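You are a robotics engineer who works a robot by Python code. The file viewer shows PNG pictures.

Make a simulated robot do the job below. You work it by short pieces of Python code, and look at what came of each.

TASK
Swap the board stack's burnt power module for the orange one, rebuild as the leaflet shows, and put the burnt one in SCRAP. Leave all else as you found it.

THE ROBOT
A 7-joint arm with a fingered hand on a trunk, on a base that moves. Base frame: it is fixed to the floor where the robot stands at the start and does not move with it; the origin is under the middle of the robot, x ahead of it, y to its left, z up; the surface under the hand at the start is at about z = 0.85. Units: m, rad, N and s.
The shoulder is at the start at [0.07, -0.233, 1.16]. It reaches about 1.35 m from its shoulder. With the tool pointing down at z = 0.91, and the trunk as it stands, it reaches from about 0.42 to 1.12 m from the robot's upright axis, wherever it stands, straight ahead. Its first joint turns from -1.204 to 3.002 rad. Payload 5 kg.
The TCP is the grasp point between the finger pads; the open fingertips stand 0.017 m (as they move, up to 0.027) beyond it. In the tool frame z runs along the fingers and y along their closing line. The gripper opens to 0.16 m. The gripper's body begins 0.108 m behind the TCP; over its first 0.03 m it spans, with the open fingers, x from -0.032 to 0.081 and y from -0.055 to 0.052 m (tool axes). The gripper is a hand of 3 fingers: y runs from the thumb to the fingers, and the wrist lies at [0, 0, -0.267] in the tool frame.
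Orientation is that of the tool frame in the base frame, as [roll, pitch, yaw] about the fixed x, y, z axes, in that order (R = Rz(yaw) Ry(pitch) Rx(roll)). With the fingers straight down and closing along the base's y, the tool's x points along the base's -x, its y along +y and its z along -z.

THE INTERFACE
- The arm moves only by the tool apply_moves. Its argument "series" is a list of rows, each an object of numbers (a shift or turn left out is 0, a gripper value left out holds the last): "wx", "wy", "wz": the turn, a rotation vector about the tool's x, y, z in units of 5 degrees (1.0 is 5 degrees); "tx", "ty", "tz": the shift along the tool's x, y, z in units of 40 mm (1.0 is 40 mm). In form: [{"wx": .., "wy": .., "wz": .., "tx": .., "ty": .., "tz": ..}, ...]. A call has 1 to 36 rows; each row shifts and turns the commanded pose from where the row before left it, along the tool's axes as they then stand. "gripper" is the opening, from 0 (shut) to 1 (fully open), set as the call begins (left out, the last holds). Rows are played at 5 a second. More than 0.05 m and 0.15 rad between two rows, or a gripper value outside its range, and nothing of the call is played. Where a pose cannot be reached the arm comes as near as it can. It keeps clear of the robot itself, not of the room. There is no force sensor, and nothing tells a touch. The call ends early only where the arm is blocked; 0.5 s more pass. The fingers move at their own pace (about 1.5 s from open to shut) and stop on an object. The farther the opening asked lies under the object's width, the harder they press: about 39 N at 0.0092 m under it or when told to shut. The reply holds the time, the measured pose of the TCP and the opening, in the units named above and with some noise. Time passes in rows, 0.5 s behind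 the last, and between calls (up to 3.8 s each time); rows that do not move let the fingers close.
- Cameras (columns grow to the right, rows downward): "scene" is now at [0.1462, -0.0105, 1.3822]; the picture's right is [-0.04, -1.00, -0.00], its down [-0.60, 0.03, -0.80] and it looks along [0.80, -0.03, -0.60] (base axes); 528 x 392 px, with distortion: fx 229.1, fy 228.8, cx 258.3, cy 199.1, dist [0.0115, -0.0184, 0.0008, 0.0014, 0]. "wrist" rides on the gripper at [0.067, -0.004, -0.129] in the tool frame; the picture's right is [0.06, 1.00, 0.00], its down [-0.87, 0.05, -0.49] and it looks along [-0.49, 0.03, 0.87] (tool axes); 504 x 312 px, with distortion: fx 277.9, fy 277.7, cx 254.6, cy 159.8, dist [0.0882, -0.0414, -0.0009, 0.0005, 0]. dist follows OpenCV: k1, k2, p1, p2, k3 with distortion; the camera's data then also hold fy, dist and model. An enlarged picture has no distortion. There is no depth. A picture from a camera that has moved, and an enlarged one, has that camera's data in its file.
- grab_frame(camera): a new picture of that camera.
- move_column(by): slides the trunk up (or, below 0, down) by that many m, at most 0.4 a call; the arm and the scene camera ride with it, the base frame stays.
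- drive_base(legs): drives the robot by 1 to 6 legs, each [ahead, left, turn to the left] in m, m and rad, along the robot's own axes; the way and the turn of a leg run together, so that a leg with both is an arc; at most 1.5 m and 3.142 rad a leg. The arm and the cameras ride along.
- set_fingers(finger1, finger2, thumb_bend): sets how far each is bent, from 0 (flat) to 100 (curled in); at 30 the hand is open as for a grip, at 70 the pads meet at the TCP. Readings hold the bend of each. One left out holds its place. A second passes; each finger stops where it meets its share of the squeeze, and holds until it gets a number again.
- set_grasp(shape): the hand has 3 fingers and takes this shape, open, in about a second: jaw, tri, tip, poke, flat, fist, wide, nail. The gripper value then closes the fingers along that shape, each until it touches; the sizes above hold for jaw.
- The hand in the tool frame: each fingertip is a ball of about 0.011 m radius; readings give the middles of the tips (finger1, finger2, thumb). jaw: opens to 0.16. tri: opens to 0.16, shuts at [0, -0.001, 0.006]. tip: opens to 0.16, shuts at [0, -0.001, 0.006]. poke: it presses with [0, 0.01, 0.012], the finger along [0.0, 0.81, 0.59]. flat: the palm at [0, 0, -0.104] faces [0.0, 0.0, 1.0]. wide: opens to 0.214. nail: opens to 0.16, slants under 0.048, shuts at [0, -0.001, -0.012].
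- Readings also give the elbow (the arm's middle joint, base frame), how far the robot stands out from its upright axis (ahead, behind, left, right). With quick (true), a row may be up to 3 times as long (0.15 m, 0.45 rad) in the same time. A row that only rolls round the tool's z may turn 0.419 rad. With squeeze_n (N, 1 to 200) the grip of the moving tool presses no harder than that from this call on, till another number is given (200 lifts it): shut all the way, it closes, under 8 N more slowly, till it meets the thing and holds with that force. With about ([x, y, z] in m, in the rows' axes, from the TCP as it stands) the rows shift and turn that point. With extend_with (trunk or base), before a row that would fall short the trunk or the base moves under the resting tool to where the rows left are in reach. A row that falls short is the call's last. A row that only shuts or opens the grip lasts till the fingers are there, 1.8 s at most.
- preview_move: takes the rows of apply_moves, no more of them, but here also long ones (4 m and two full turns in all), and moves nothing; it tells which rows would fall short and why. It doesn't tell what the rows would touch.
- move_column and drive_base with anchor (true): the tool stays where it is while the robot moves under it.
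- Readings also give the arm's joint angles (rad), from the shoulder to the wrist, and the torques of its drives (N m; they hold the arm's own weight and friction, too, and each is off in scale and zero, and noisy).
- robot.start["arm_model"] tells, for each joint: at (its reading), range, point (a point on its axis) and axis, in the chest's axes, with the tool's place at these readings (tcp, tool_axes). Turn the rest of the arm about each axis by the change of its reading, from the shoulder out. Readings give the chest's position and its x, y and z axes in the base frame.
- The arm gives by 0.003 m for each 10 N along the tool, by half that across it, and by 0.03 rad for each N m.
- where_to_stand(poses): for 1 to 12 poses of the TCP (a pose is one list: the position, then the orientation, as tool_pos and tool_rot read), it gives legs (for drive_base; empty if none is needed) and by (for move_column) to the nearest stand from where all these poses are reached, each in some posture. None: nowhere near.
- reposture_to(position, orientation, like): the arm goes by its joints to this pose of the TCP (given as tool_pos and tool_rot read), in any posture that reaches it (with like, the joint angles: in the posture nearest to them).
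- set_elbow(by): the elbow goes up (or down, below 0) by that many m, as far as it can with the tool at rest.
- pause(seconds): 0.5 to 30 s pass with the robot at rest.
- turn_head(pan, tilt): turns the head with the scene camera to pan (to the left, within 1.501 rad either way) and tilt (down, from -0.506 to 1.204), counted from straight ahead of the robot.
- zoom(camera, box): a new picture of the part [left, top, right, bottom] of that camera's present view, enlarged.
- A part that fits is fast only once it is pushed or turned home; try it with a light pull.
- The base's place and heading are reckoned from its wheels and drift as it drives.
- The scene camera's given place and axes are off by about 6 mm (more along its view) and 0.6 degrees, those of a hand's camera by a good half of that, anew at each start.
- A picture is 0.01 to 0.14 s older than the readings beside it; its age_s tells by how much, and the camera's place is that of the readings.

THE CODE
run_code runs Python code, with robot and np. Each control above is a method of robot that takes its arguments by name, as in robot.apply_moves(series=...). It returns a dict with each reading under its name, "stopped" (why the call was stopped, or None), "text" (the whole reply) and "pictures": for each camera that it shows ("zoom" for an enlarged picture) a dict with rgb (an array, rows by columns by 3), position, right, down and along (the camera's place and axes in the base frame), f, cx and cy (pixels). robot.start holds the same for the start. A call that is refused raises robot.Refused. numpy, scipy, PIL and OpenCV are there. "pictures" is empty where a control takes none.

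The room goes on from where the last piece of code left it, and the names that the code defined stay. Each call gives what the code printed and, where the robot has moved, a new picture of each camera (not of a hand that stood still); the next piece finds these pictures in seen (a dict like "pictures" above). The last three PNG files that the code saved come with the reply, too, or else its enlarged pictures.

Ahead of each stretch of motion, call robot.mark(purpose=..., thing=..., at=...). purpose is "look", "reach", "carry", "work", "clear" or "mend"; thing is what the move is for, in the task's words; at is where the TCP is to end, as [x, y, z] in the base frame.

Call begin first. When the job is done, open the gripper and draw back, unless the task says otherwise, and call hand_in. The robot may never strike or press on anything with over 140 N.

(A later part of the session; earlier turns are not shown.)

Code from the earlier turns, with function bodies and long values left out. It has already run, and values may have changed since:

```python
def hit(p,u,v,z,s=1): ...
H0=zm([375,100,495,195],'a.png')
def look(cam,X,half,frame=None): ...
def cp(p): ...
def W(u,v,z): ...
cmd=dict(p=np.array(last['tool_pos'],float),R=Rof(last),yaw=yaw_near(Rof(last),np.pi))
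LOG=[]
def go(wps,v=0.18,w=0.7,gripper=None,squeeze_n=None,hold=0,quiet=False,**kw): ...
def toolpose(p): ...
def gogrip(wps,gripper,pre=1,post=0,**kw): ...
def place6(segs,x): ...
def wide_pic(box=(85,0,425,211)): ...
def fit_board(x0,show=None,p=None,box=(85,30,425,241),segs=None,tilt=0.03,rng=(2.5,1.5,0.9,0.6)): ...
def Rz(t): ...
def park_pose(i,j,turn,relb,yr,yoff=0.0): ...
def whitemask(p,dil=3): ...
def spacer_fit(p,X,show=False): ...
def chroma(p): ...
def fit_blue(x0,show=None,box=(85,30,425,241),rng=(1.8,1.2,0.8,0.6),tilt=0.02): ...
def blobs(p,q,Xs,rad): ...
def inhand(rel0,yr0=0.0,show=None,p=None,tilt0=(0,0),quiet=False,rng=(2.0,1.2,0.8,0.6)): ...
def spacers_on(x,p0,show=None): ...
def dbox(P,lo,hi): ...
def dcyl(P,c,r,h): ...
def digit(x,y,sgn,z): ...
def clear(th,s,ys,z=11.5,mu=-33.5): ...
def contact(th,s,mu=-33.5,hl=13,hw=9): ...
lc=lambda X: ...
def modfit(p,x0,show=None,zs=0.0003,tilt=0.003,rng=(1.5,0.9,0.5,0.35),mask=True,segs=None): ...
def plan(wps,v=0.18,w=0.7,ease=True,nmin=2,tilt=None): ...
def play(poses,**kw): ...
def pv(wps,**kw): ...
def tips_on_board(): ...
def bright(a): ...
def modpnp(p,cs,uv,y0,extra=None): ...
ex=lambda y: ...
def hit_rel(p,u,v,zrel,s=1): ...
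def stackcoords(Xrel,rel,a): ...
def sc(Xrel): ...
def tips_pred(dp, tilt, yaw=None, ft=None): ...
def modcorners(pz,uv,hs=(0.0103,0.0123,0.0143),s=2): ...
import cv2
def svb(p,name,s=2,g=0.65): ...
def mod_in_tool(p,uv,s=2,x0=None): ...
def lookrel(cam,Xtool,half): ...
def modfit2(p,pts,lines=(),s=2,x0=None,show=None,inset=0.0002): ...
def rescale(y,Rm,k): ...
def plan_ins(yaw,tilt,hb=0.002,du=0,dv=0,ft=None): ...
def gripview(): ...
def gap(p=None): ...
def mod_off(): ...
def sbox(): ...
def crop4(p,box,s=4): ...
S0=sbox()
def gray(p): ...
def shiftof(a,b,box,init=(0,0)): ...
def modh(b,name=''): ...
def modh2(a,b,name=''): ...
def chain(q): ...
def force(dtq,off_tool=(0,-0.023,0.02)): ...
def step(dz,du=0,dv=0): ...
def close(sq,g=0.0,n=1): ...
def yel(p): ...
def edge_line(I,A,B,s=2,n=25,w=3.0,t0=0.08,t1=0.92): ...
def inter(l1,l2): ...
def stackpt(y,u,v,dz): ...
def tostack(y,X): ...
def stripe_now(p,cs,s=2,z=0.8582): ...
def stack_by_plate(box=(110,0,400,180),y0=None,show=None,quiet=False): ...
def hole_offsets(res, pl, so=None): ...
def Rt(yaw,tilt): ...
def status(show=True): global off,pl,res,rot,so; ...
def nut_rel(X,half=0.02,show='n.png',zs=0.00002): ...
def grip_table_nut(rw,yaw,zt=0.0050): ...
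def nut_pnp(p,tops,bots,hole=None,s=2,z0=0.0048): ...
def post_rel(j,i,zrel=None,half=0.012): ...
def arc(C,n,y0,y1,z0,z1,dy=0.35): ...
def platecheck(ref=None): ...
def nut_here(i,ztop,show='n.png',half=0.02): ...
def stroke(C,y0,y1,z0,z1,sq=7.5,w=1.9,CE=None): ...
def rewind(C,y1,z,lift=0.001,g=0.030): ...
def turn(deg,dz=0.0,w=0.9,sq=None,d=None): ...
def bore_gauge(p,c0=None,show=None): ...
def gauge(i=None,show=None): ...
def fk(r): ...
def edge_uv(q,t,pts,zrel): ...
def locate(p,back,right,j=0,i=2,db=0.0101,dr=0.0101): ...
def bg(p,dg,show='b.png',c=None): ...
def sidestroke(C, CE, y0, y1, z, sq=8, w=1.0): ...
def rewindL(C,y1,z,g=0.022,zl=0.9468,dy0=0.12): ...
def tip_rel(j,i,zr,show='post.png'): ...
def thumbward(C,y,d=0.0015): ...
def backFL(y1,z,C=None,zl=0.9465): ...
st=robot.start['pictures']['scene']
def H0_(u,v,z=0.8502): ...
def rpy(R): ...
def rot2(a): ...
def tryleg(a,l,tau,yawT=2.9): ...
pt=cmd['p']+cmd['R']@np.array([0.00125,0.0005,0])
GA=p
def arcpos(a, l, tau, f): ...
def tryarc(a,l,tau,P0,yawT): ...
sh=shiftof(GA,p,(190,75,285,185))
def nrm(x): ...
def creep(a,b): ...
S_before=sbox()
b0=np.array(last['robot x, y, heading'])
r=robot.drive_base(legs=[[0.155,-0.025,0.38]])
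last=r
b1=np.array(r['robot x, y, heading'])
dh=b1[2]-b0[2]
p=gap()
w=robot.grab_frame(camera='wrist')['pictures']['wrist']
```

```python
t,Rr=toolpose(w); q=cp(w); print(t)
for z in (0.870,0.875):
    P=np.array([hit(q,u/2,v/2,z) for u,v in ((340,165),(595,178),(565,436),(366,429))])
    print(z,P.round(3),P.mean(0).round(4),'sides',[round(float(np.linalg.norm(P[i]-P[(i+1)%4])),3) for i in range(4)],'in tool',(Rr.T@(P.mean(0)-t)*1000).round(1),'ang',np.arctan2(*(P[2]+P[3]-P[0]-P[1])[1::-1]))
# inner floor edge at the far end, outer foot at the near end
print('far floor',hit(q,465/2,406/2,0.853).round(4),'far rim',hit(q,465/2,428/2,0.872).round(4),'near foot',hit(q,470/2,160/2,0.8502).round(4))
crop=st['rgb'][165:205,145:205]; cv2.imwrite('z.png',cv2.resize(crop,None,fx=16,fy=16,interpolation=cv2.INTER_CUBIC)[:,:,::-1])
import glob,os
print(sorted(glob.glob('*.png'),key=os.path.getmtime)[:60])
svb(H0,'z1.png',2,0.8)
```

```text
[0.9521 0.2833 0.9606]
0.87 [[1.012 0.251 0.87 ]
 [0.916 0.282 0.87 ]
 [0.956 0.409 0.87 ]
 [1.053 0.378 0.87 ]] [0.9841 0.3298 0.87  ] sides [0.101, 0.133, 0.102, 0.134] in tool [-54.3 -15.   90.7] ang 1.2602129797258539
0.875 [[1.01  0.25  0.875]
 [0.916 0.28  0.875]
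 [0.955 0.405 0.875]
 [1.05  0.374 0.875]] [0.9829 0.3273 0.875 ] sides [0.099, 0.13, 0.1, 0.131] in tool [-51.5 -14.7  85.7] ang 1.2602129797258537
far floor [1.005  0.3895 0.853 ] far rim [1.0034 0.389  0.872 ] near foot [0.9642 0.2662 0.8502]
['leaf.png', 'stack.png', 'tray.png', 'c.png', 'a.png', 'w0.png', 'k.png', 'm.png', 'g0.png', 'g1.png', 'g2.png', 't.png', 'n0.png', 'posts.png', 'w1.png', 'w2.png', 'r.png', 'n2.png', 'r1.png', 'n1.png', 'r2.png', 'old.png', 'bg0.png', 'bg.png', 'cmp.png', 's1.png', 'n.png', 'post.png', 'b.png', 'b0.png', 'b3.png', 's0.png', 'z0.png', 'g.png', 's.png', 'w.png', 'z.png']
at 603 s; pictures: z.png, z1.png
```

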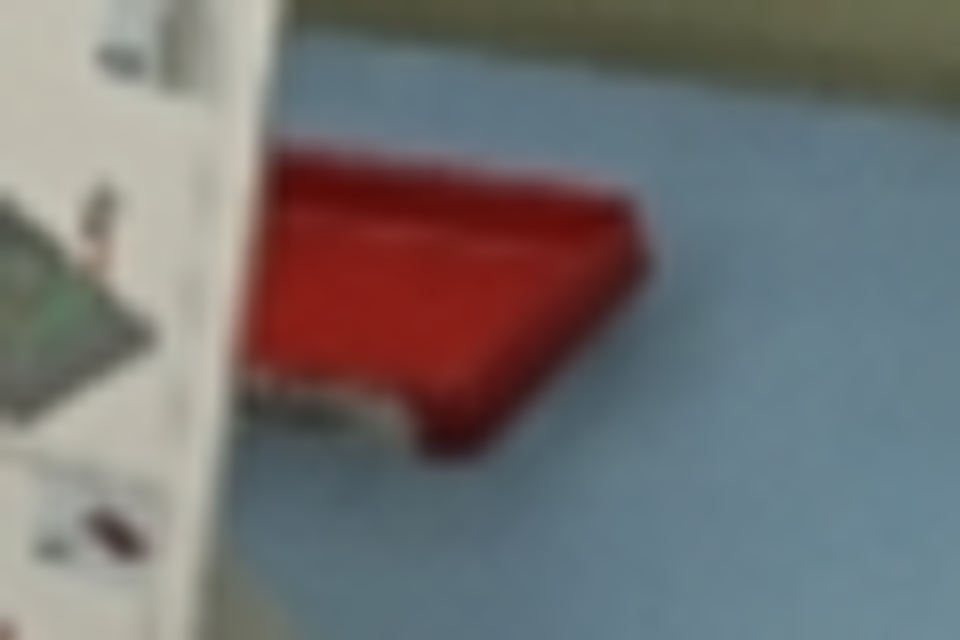

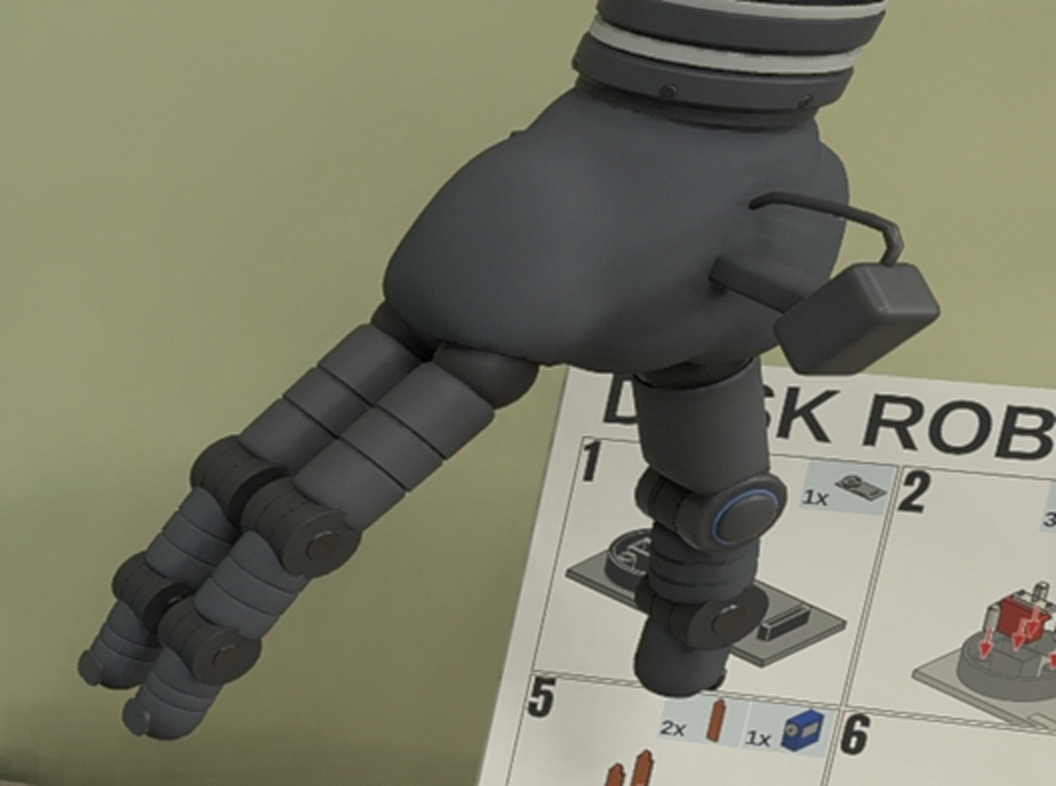

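```python
im=cv2.imread('tray.png'); print(im.shape); cv2.imwrite('z.png',im)
```

```text
(393, 528, 3)
at 603 s; pictures: z.png
```

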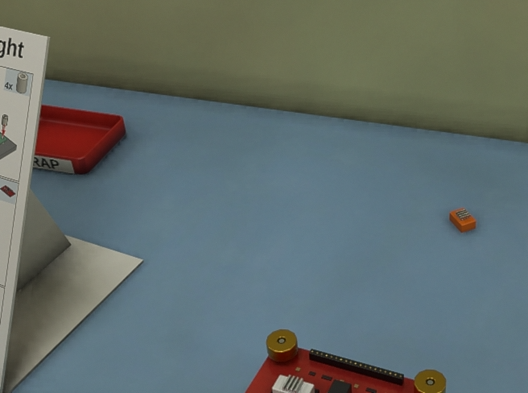

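```python
tq0=np.array(last['joint torques'])
c=cmd['p']+cmd['R']@np.array([-0.0535,-0.0148,0]); yaw=4.40
robot.mark(purpose='carry',thing='burnt power module',at=[float(c[0]),float(c[1]),0.872])
r=go([(np.r_[c[:2]*0.85+cmd['p'][:2]*0.15,0.925],yaw,0.12,0),(np.r_[c[:2],0.900],yaw,0.08,0),(np.r_[c[:2],0.880],yaw,0.06,0),(np.r_[c[:2],0.8688],yaw,0.03,0)],v=0.12)
p=gap(); print(creep(GA,p)); svb(p,'g.png',2,0.55)
w=robot.grab_frame(camera='wrist')['pictures']['wrist']; w['cam']='wrist'; svb(w,'w.png',2,0.7)
print(toolpose(w)[0])
```

```text
t 605.5 stop None pos [0.9864, 0.3292, 0.8734] err mm [-0.4  1.1  4.6] mrad [-2. -5.  2.] grip 0.0139 yaw 4.400
   q [-0.881, 2.384, 0.592, 1.672, -1.063, 0.421, -0.031] tq [36.96, 19.25, 11.23, -8.16, -0.23, -0.16, -0.24]
   tips [[0.0152, 0.0167, 0.0055], [-0.0154, 0.016, 0.0057], [0.0001, -0.018, 0.0037]] [67.0, 67.0, 66.0]
(2, 1, 0.88)
[0.9845 0.3298 0.8743]
at 606 s; pictures: scene, wrist, g.png, w.png
```

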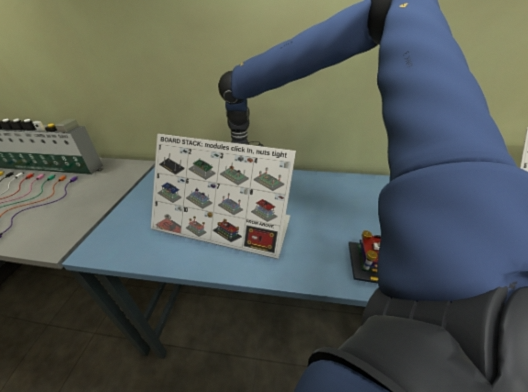

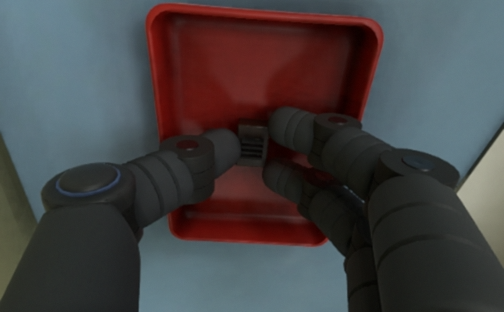

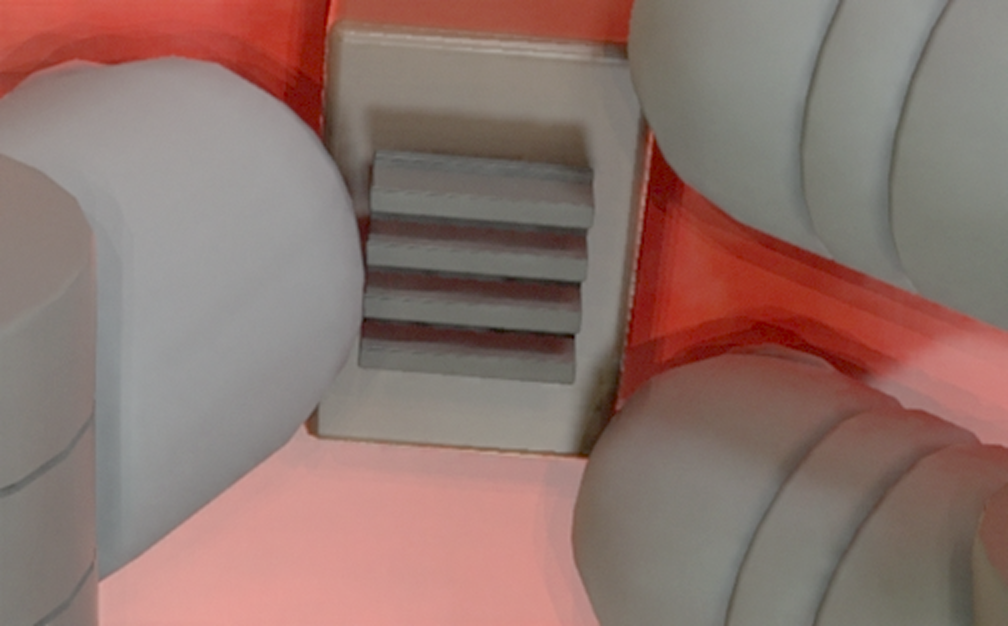

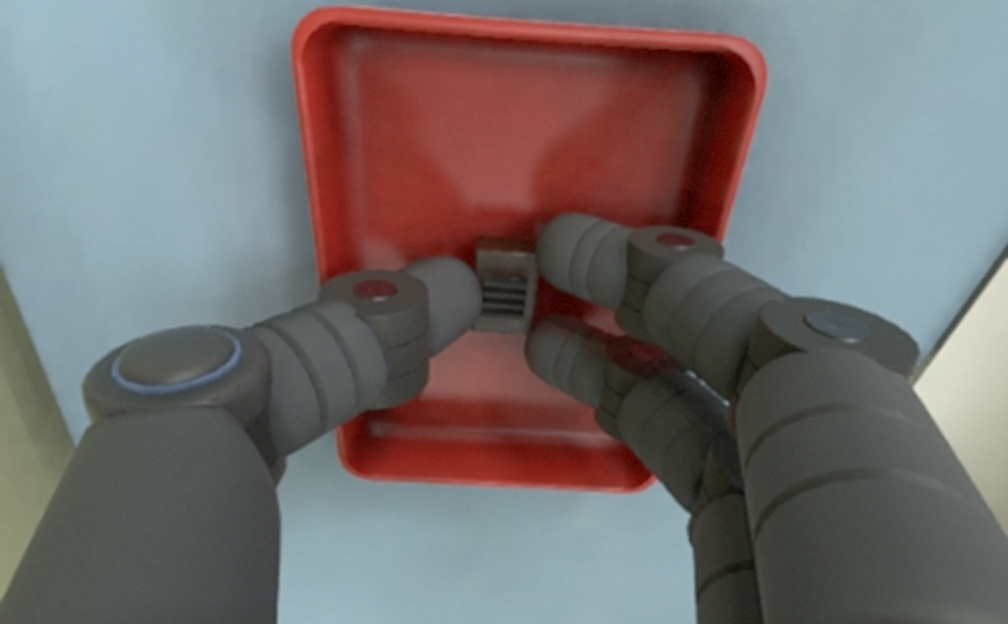

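```python
robot.mark(purpose='clear',thing='burnt power module',at=[float(c[0]),float(c[1]),0.95])
r=gogrip([(np.r_[c[:2],0.885],yaw,0.05,0),(np.r_[c[:2]+[-0.005,-0.015],0.945],yaw,0.14,0)],gripper=0.023/0.16,squeeze_n=30,v=0.14)
w=robot.grab_frame(camera='wrist')['pictures']['wrist']; w['cam']='wrist'; svb(w,'w.png',2,0.7)
pz=look('wrist',np.r_[c[:2],0.86],0.06); svb(pz,'z.png',2,0.6)
```

```text
t 607.7 stop None pos [0.98, 0.3142, 0.9512] err mm [-1.8  1.1  6.2] mrad [ 0. -6.  2.] grip 0.0224 yaw 4.400
   q [-0.761, 2.382, 0.569, 1.681, -1.133, 0.497, -0.07] tq [35.07, 21.94, 11.43, -8.95, -0.24, -0.07, -0.25]
   tips [[0.0141, 0.0217, 0.0063], [-0.0153, 0.0219, 0.0077], [0.0004, -0.0232, 0.0048]] [64.0, 64.0, 64.0]
at 608 s; pictures: scene, wrist, w.png, z.png
```

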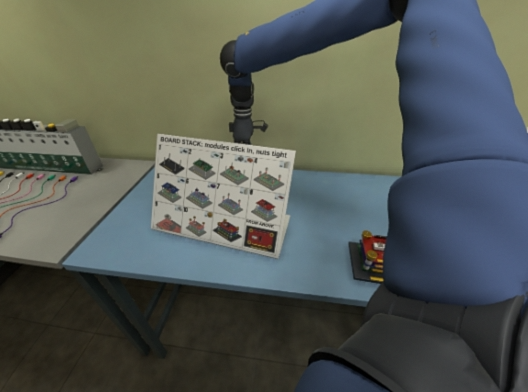

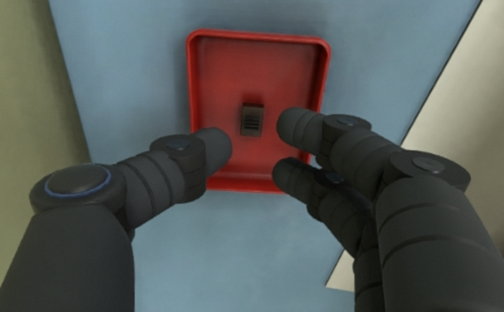

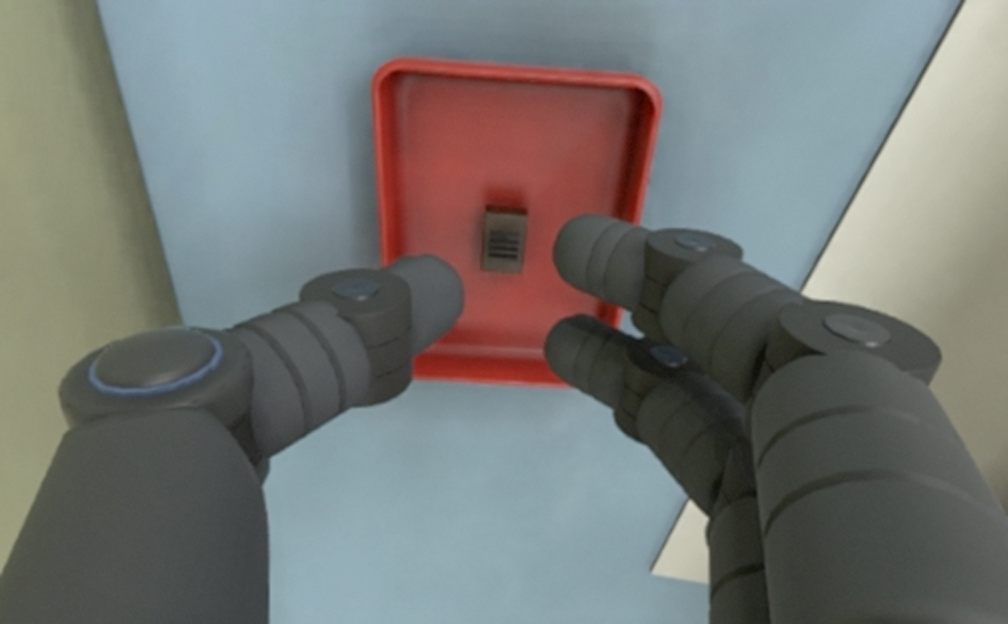

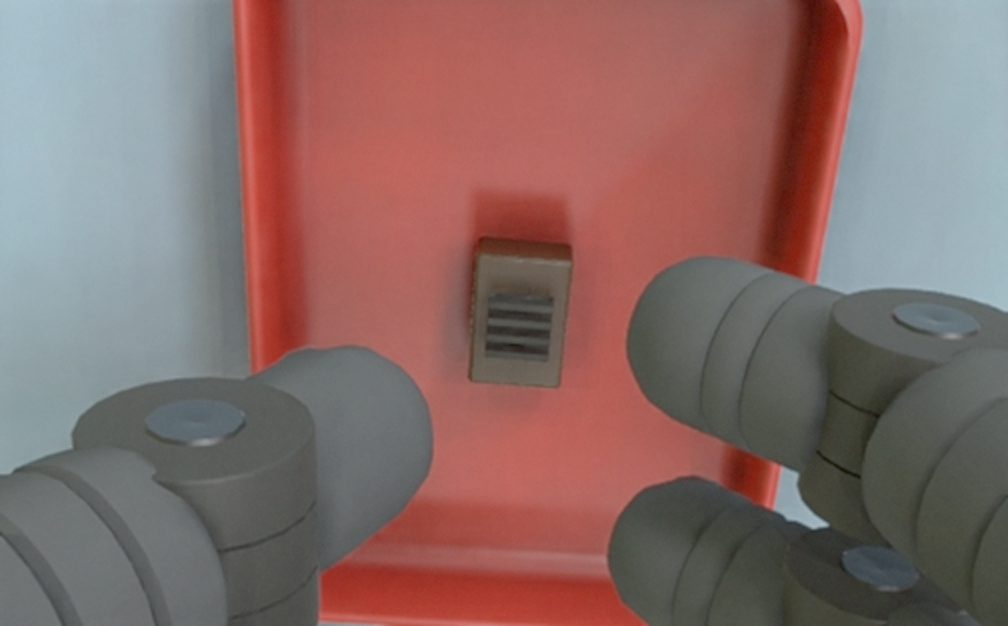

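```python
wps=[(np.array([0.945,0.23,1.0]),4.40,0.18,0),(np.array([0.85,0.02,1.06]),4.40,0.18,0)]
pv(wps,v=0.18)
robot.mark(purpose='clear',thing='burnt power module',at=[0.85,0.02,1.06])
r=go(wps,v=0.18,gripper=1.0)
s=robot.grab_frame(camera='scene')['pictures']['scene']; svb(s,'s.png',2,0.85)
w=robot.grab_frame(camera='wrist')['pictures']['wrist']; svb(w,'w.png',2,0.8)
```

```text
11 every row is in reach
t 610.4 stop None pos [0.85, 0.0214, 1.065] err mm [0.  1.4 5. ] mrad [ 0. -6.  2.] grip 0.1593 yaw 4.400
   q [0.009, 2.26, -0.122, 1.899, -1.21, 0.602, -0.419] tq [13.9, 40.22, 11.28, -10.12, -0.25, -0.02, -0.22]
   tips [[0.0149, 0.0909, 0.0056], [-0.0149, 0.091, 0.0058], [0.0, -0.092, 0.005]] [30.0, 30.0, 30.0]
at 610 s; pictures: scene, wrist, s.png, w.png
```

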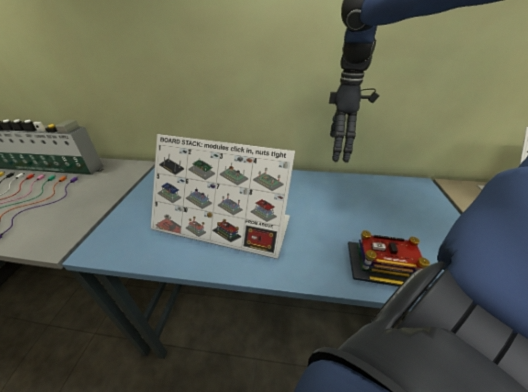

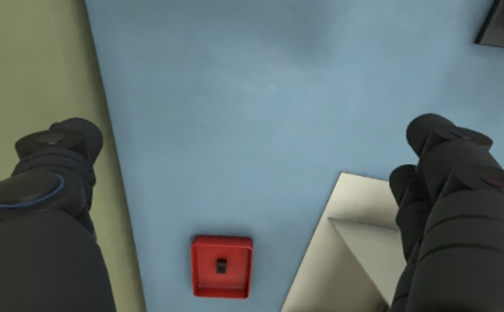

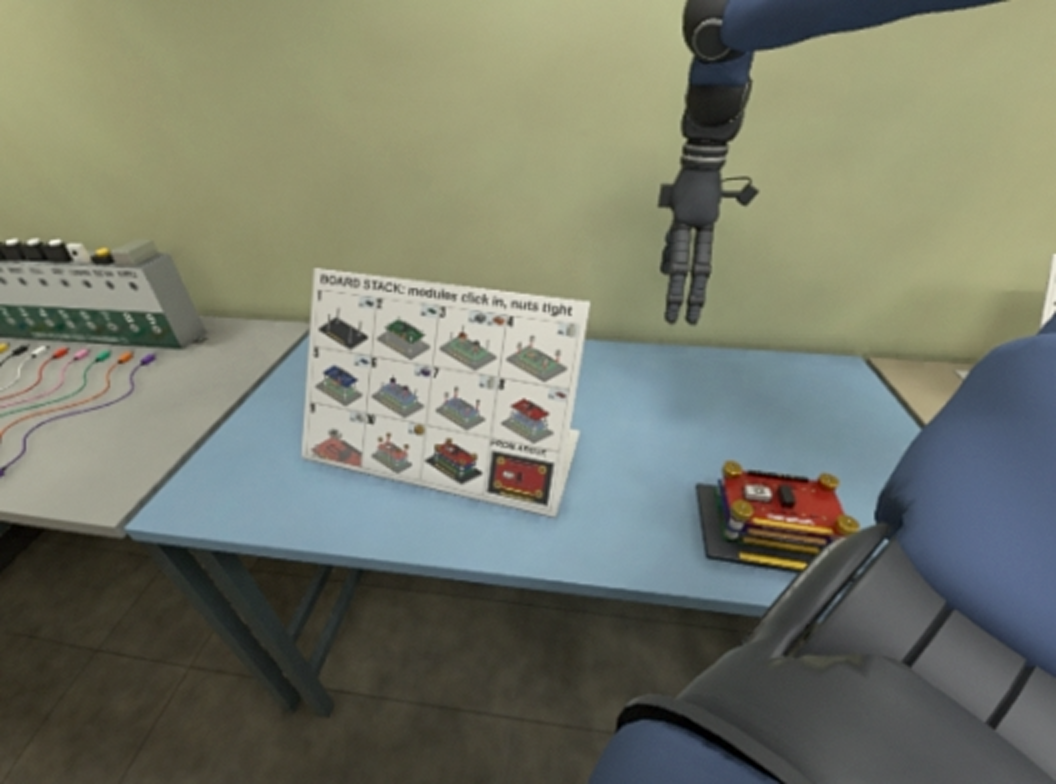

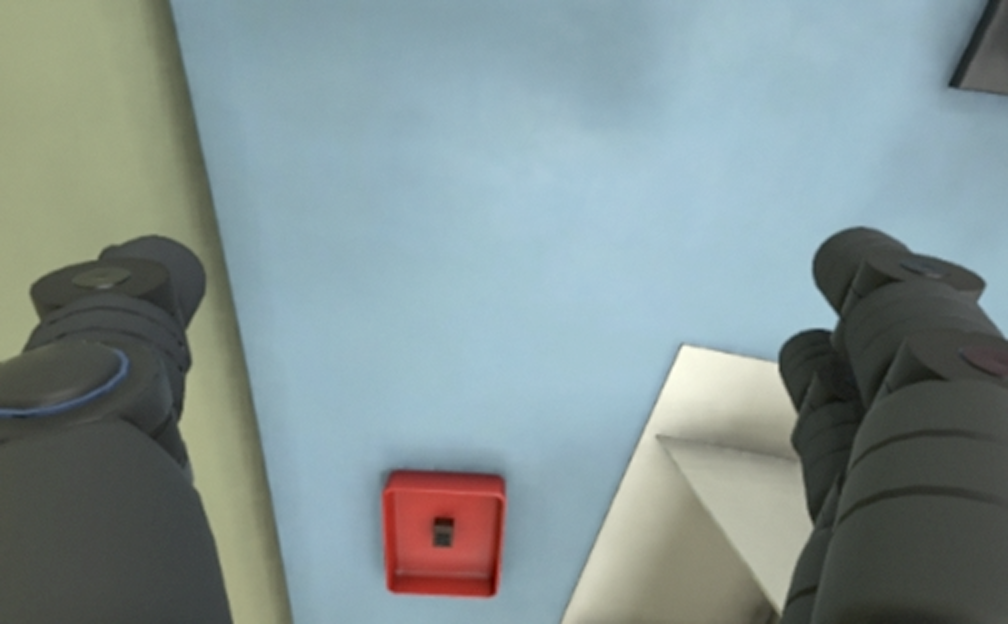

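```python
ps=look('scene',W(0,0,0.895),0.065); svb(ps,'s.png',2,0.65)
pl=robot.zoom(camera='scene',box=[146,128,300,262])['pictures']['zoom']; svb(pl,'l.png',2.4,0.9)
cv2.imwrite('z.png',cv2.resize(np.hstack([S0['rgb'],S_before['rgb']]),None,fx=1.6,fy=1.6,interpolation=cv2.INTER_CUBIC)[:,:,::-1])
s['cam']='scene'
print('leaflet corners now',hit(cp(s),556/2,516/2,0.8502).round(3),hit(cp(s),303/2,459/2,0.8502).round(3),'at start (0.599,0.287) (0.787,0.663)')
```

```text
leaflet corners now [0.597 0.274 0.85 ] [0.783 0.65  0.85 ] at start (0.599,0.287) (0.787,0.663)
at 610 s; pictures: s.png, l.png, z.png
```

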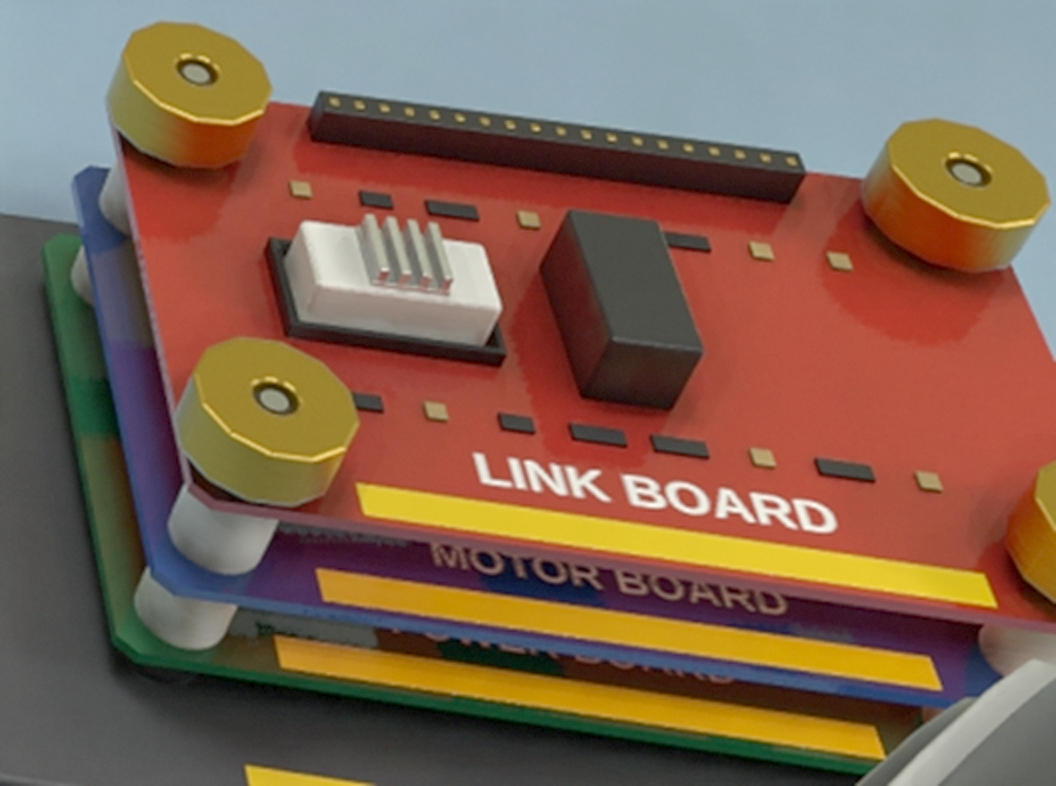

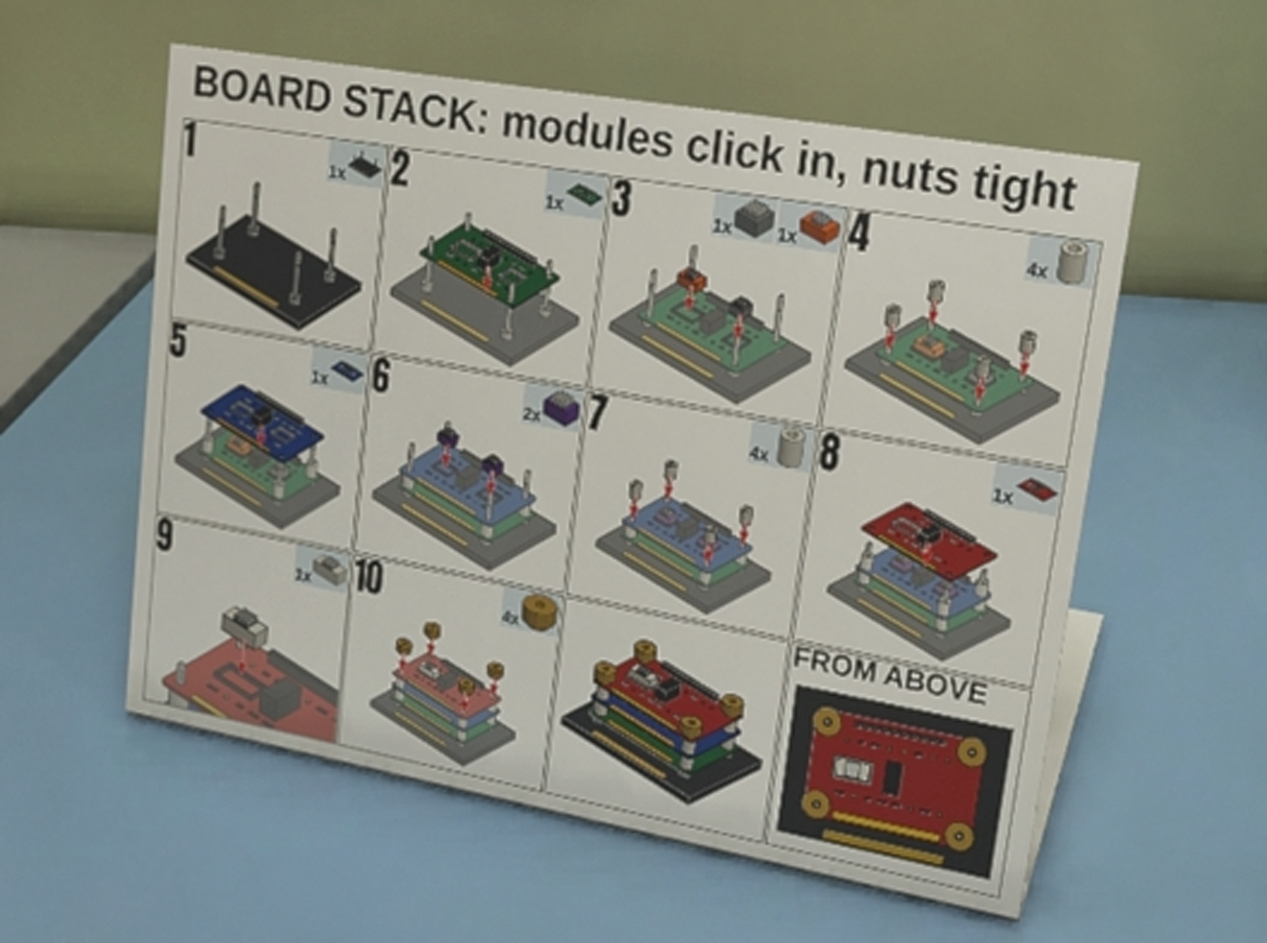

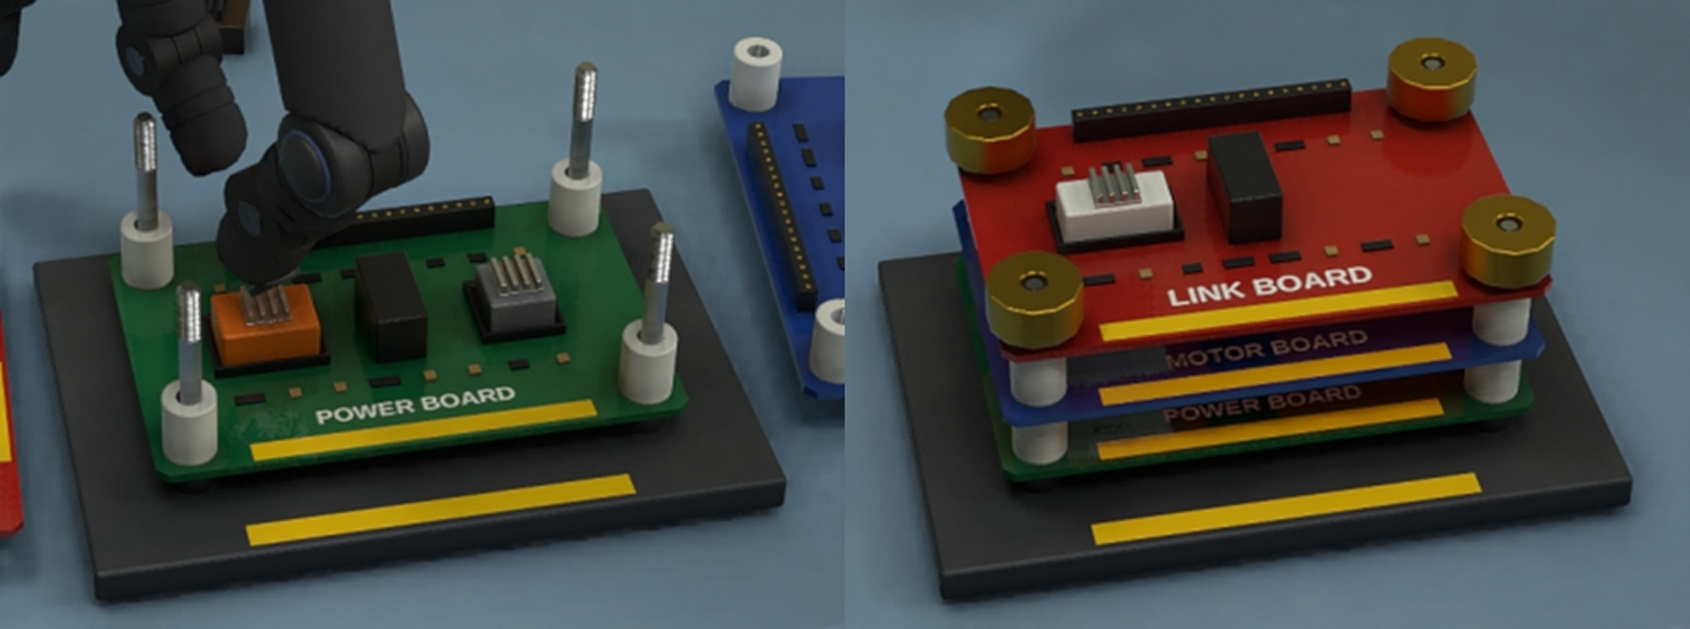

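Request:
hand_in()

```text
Handed in.
```

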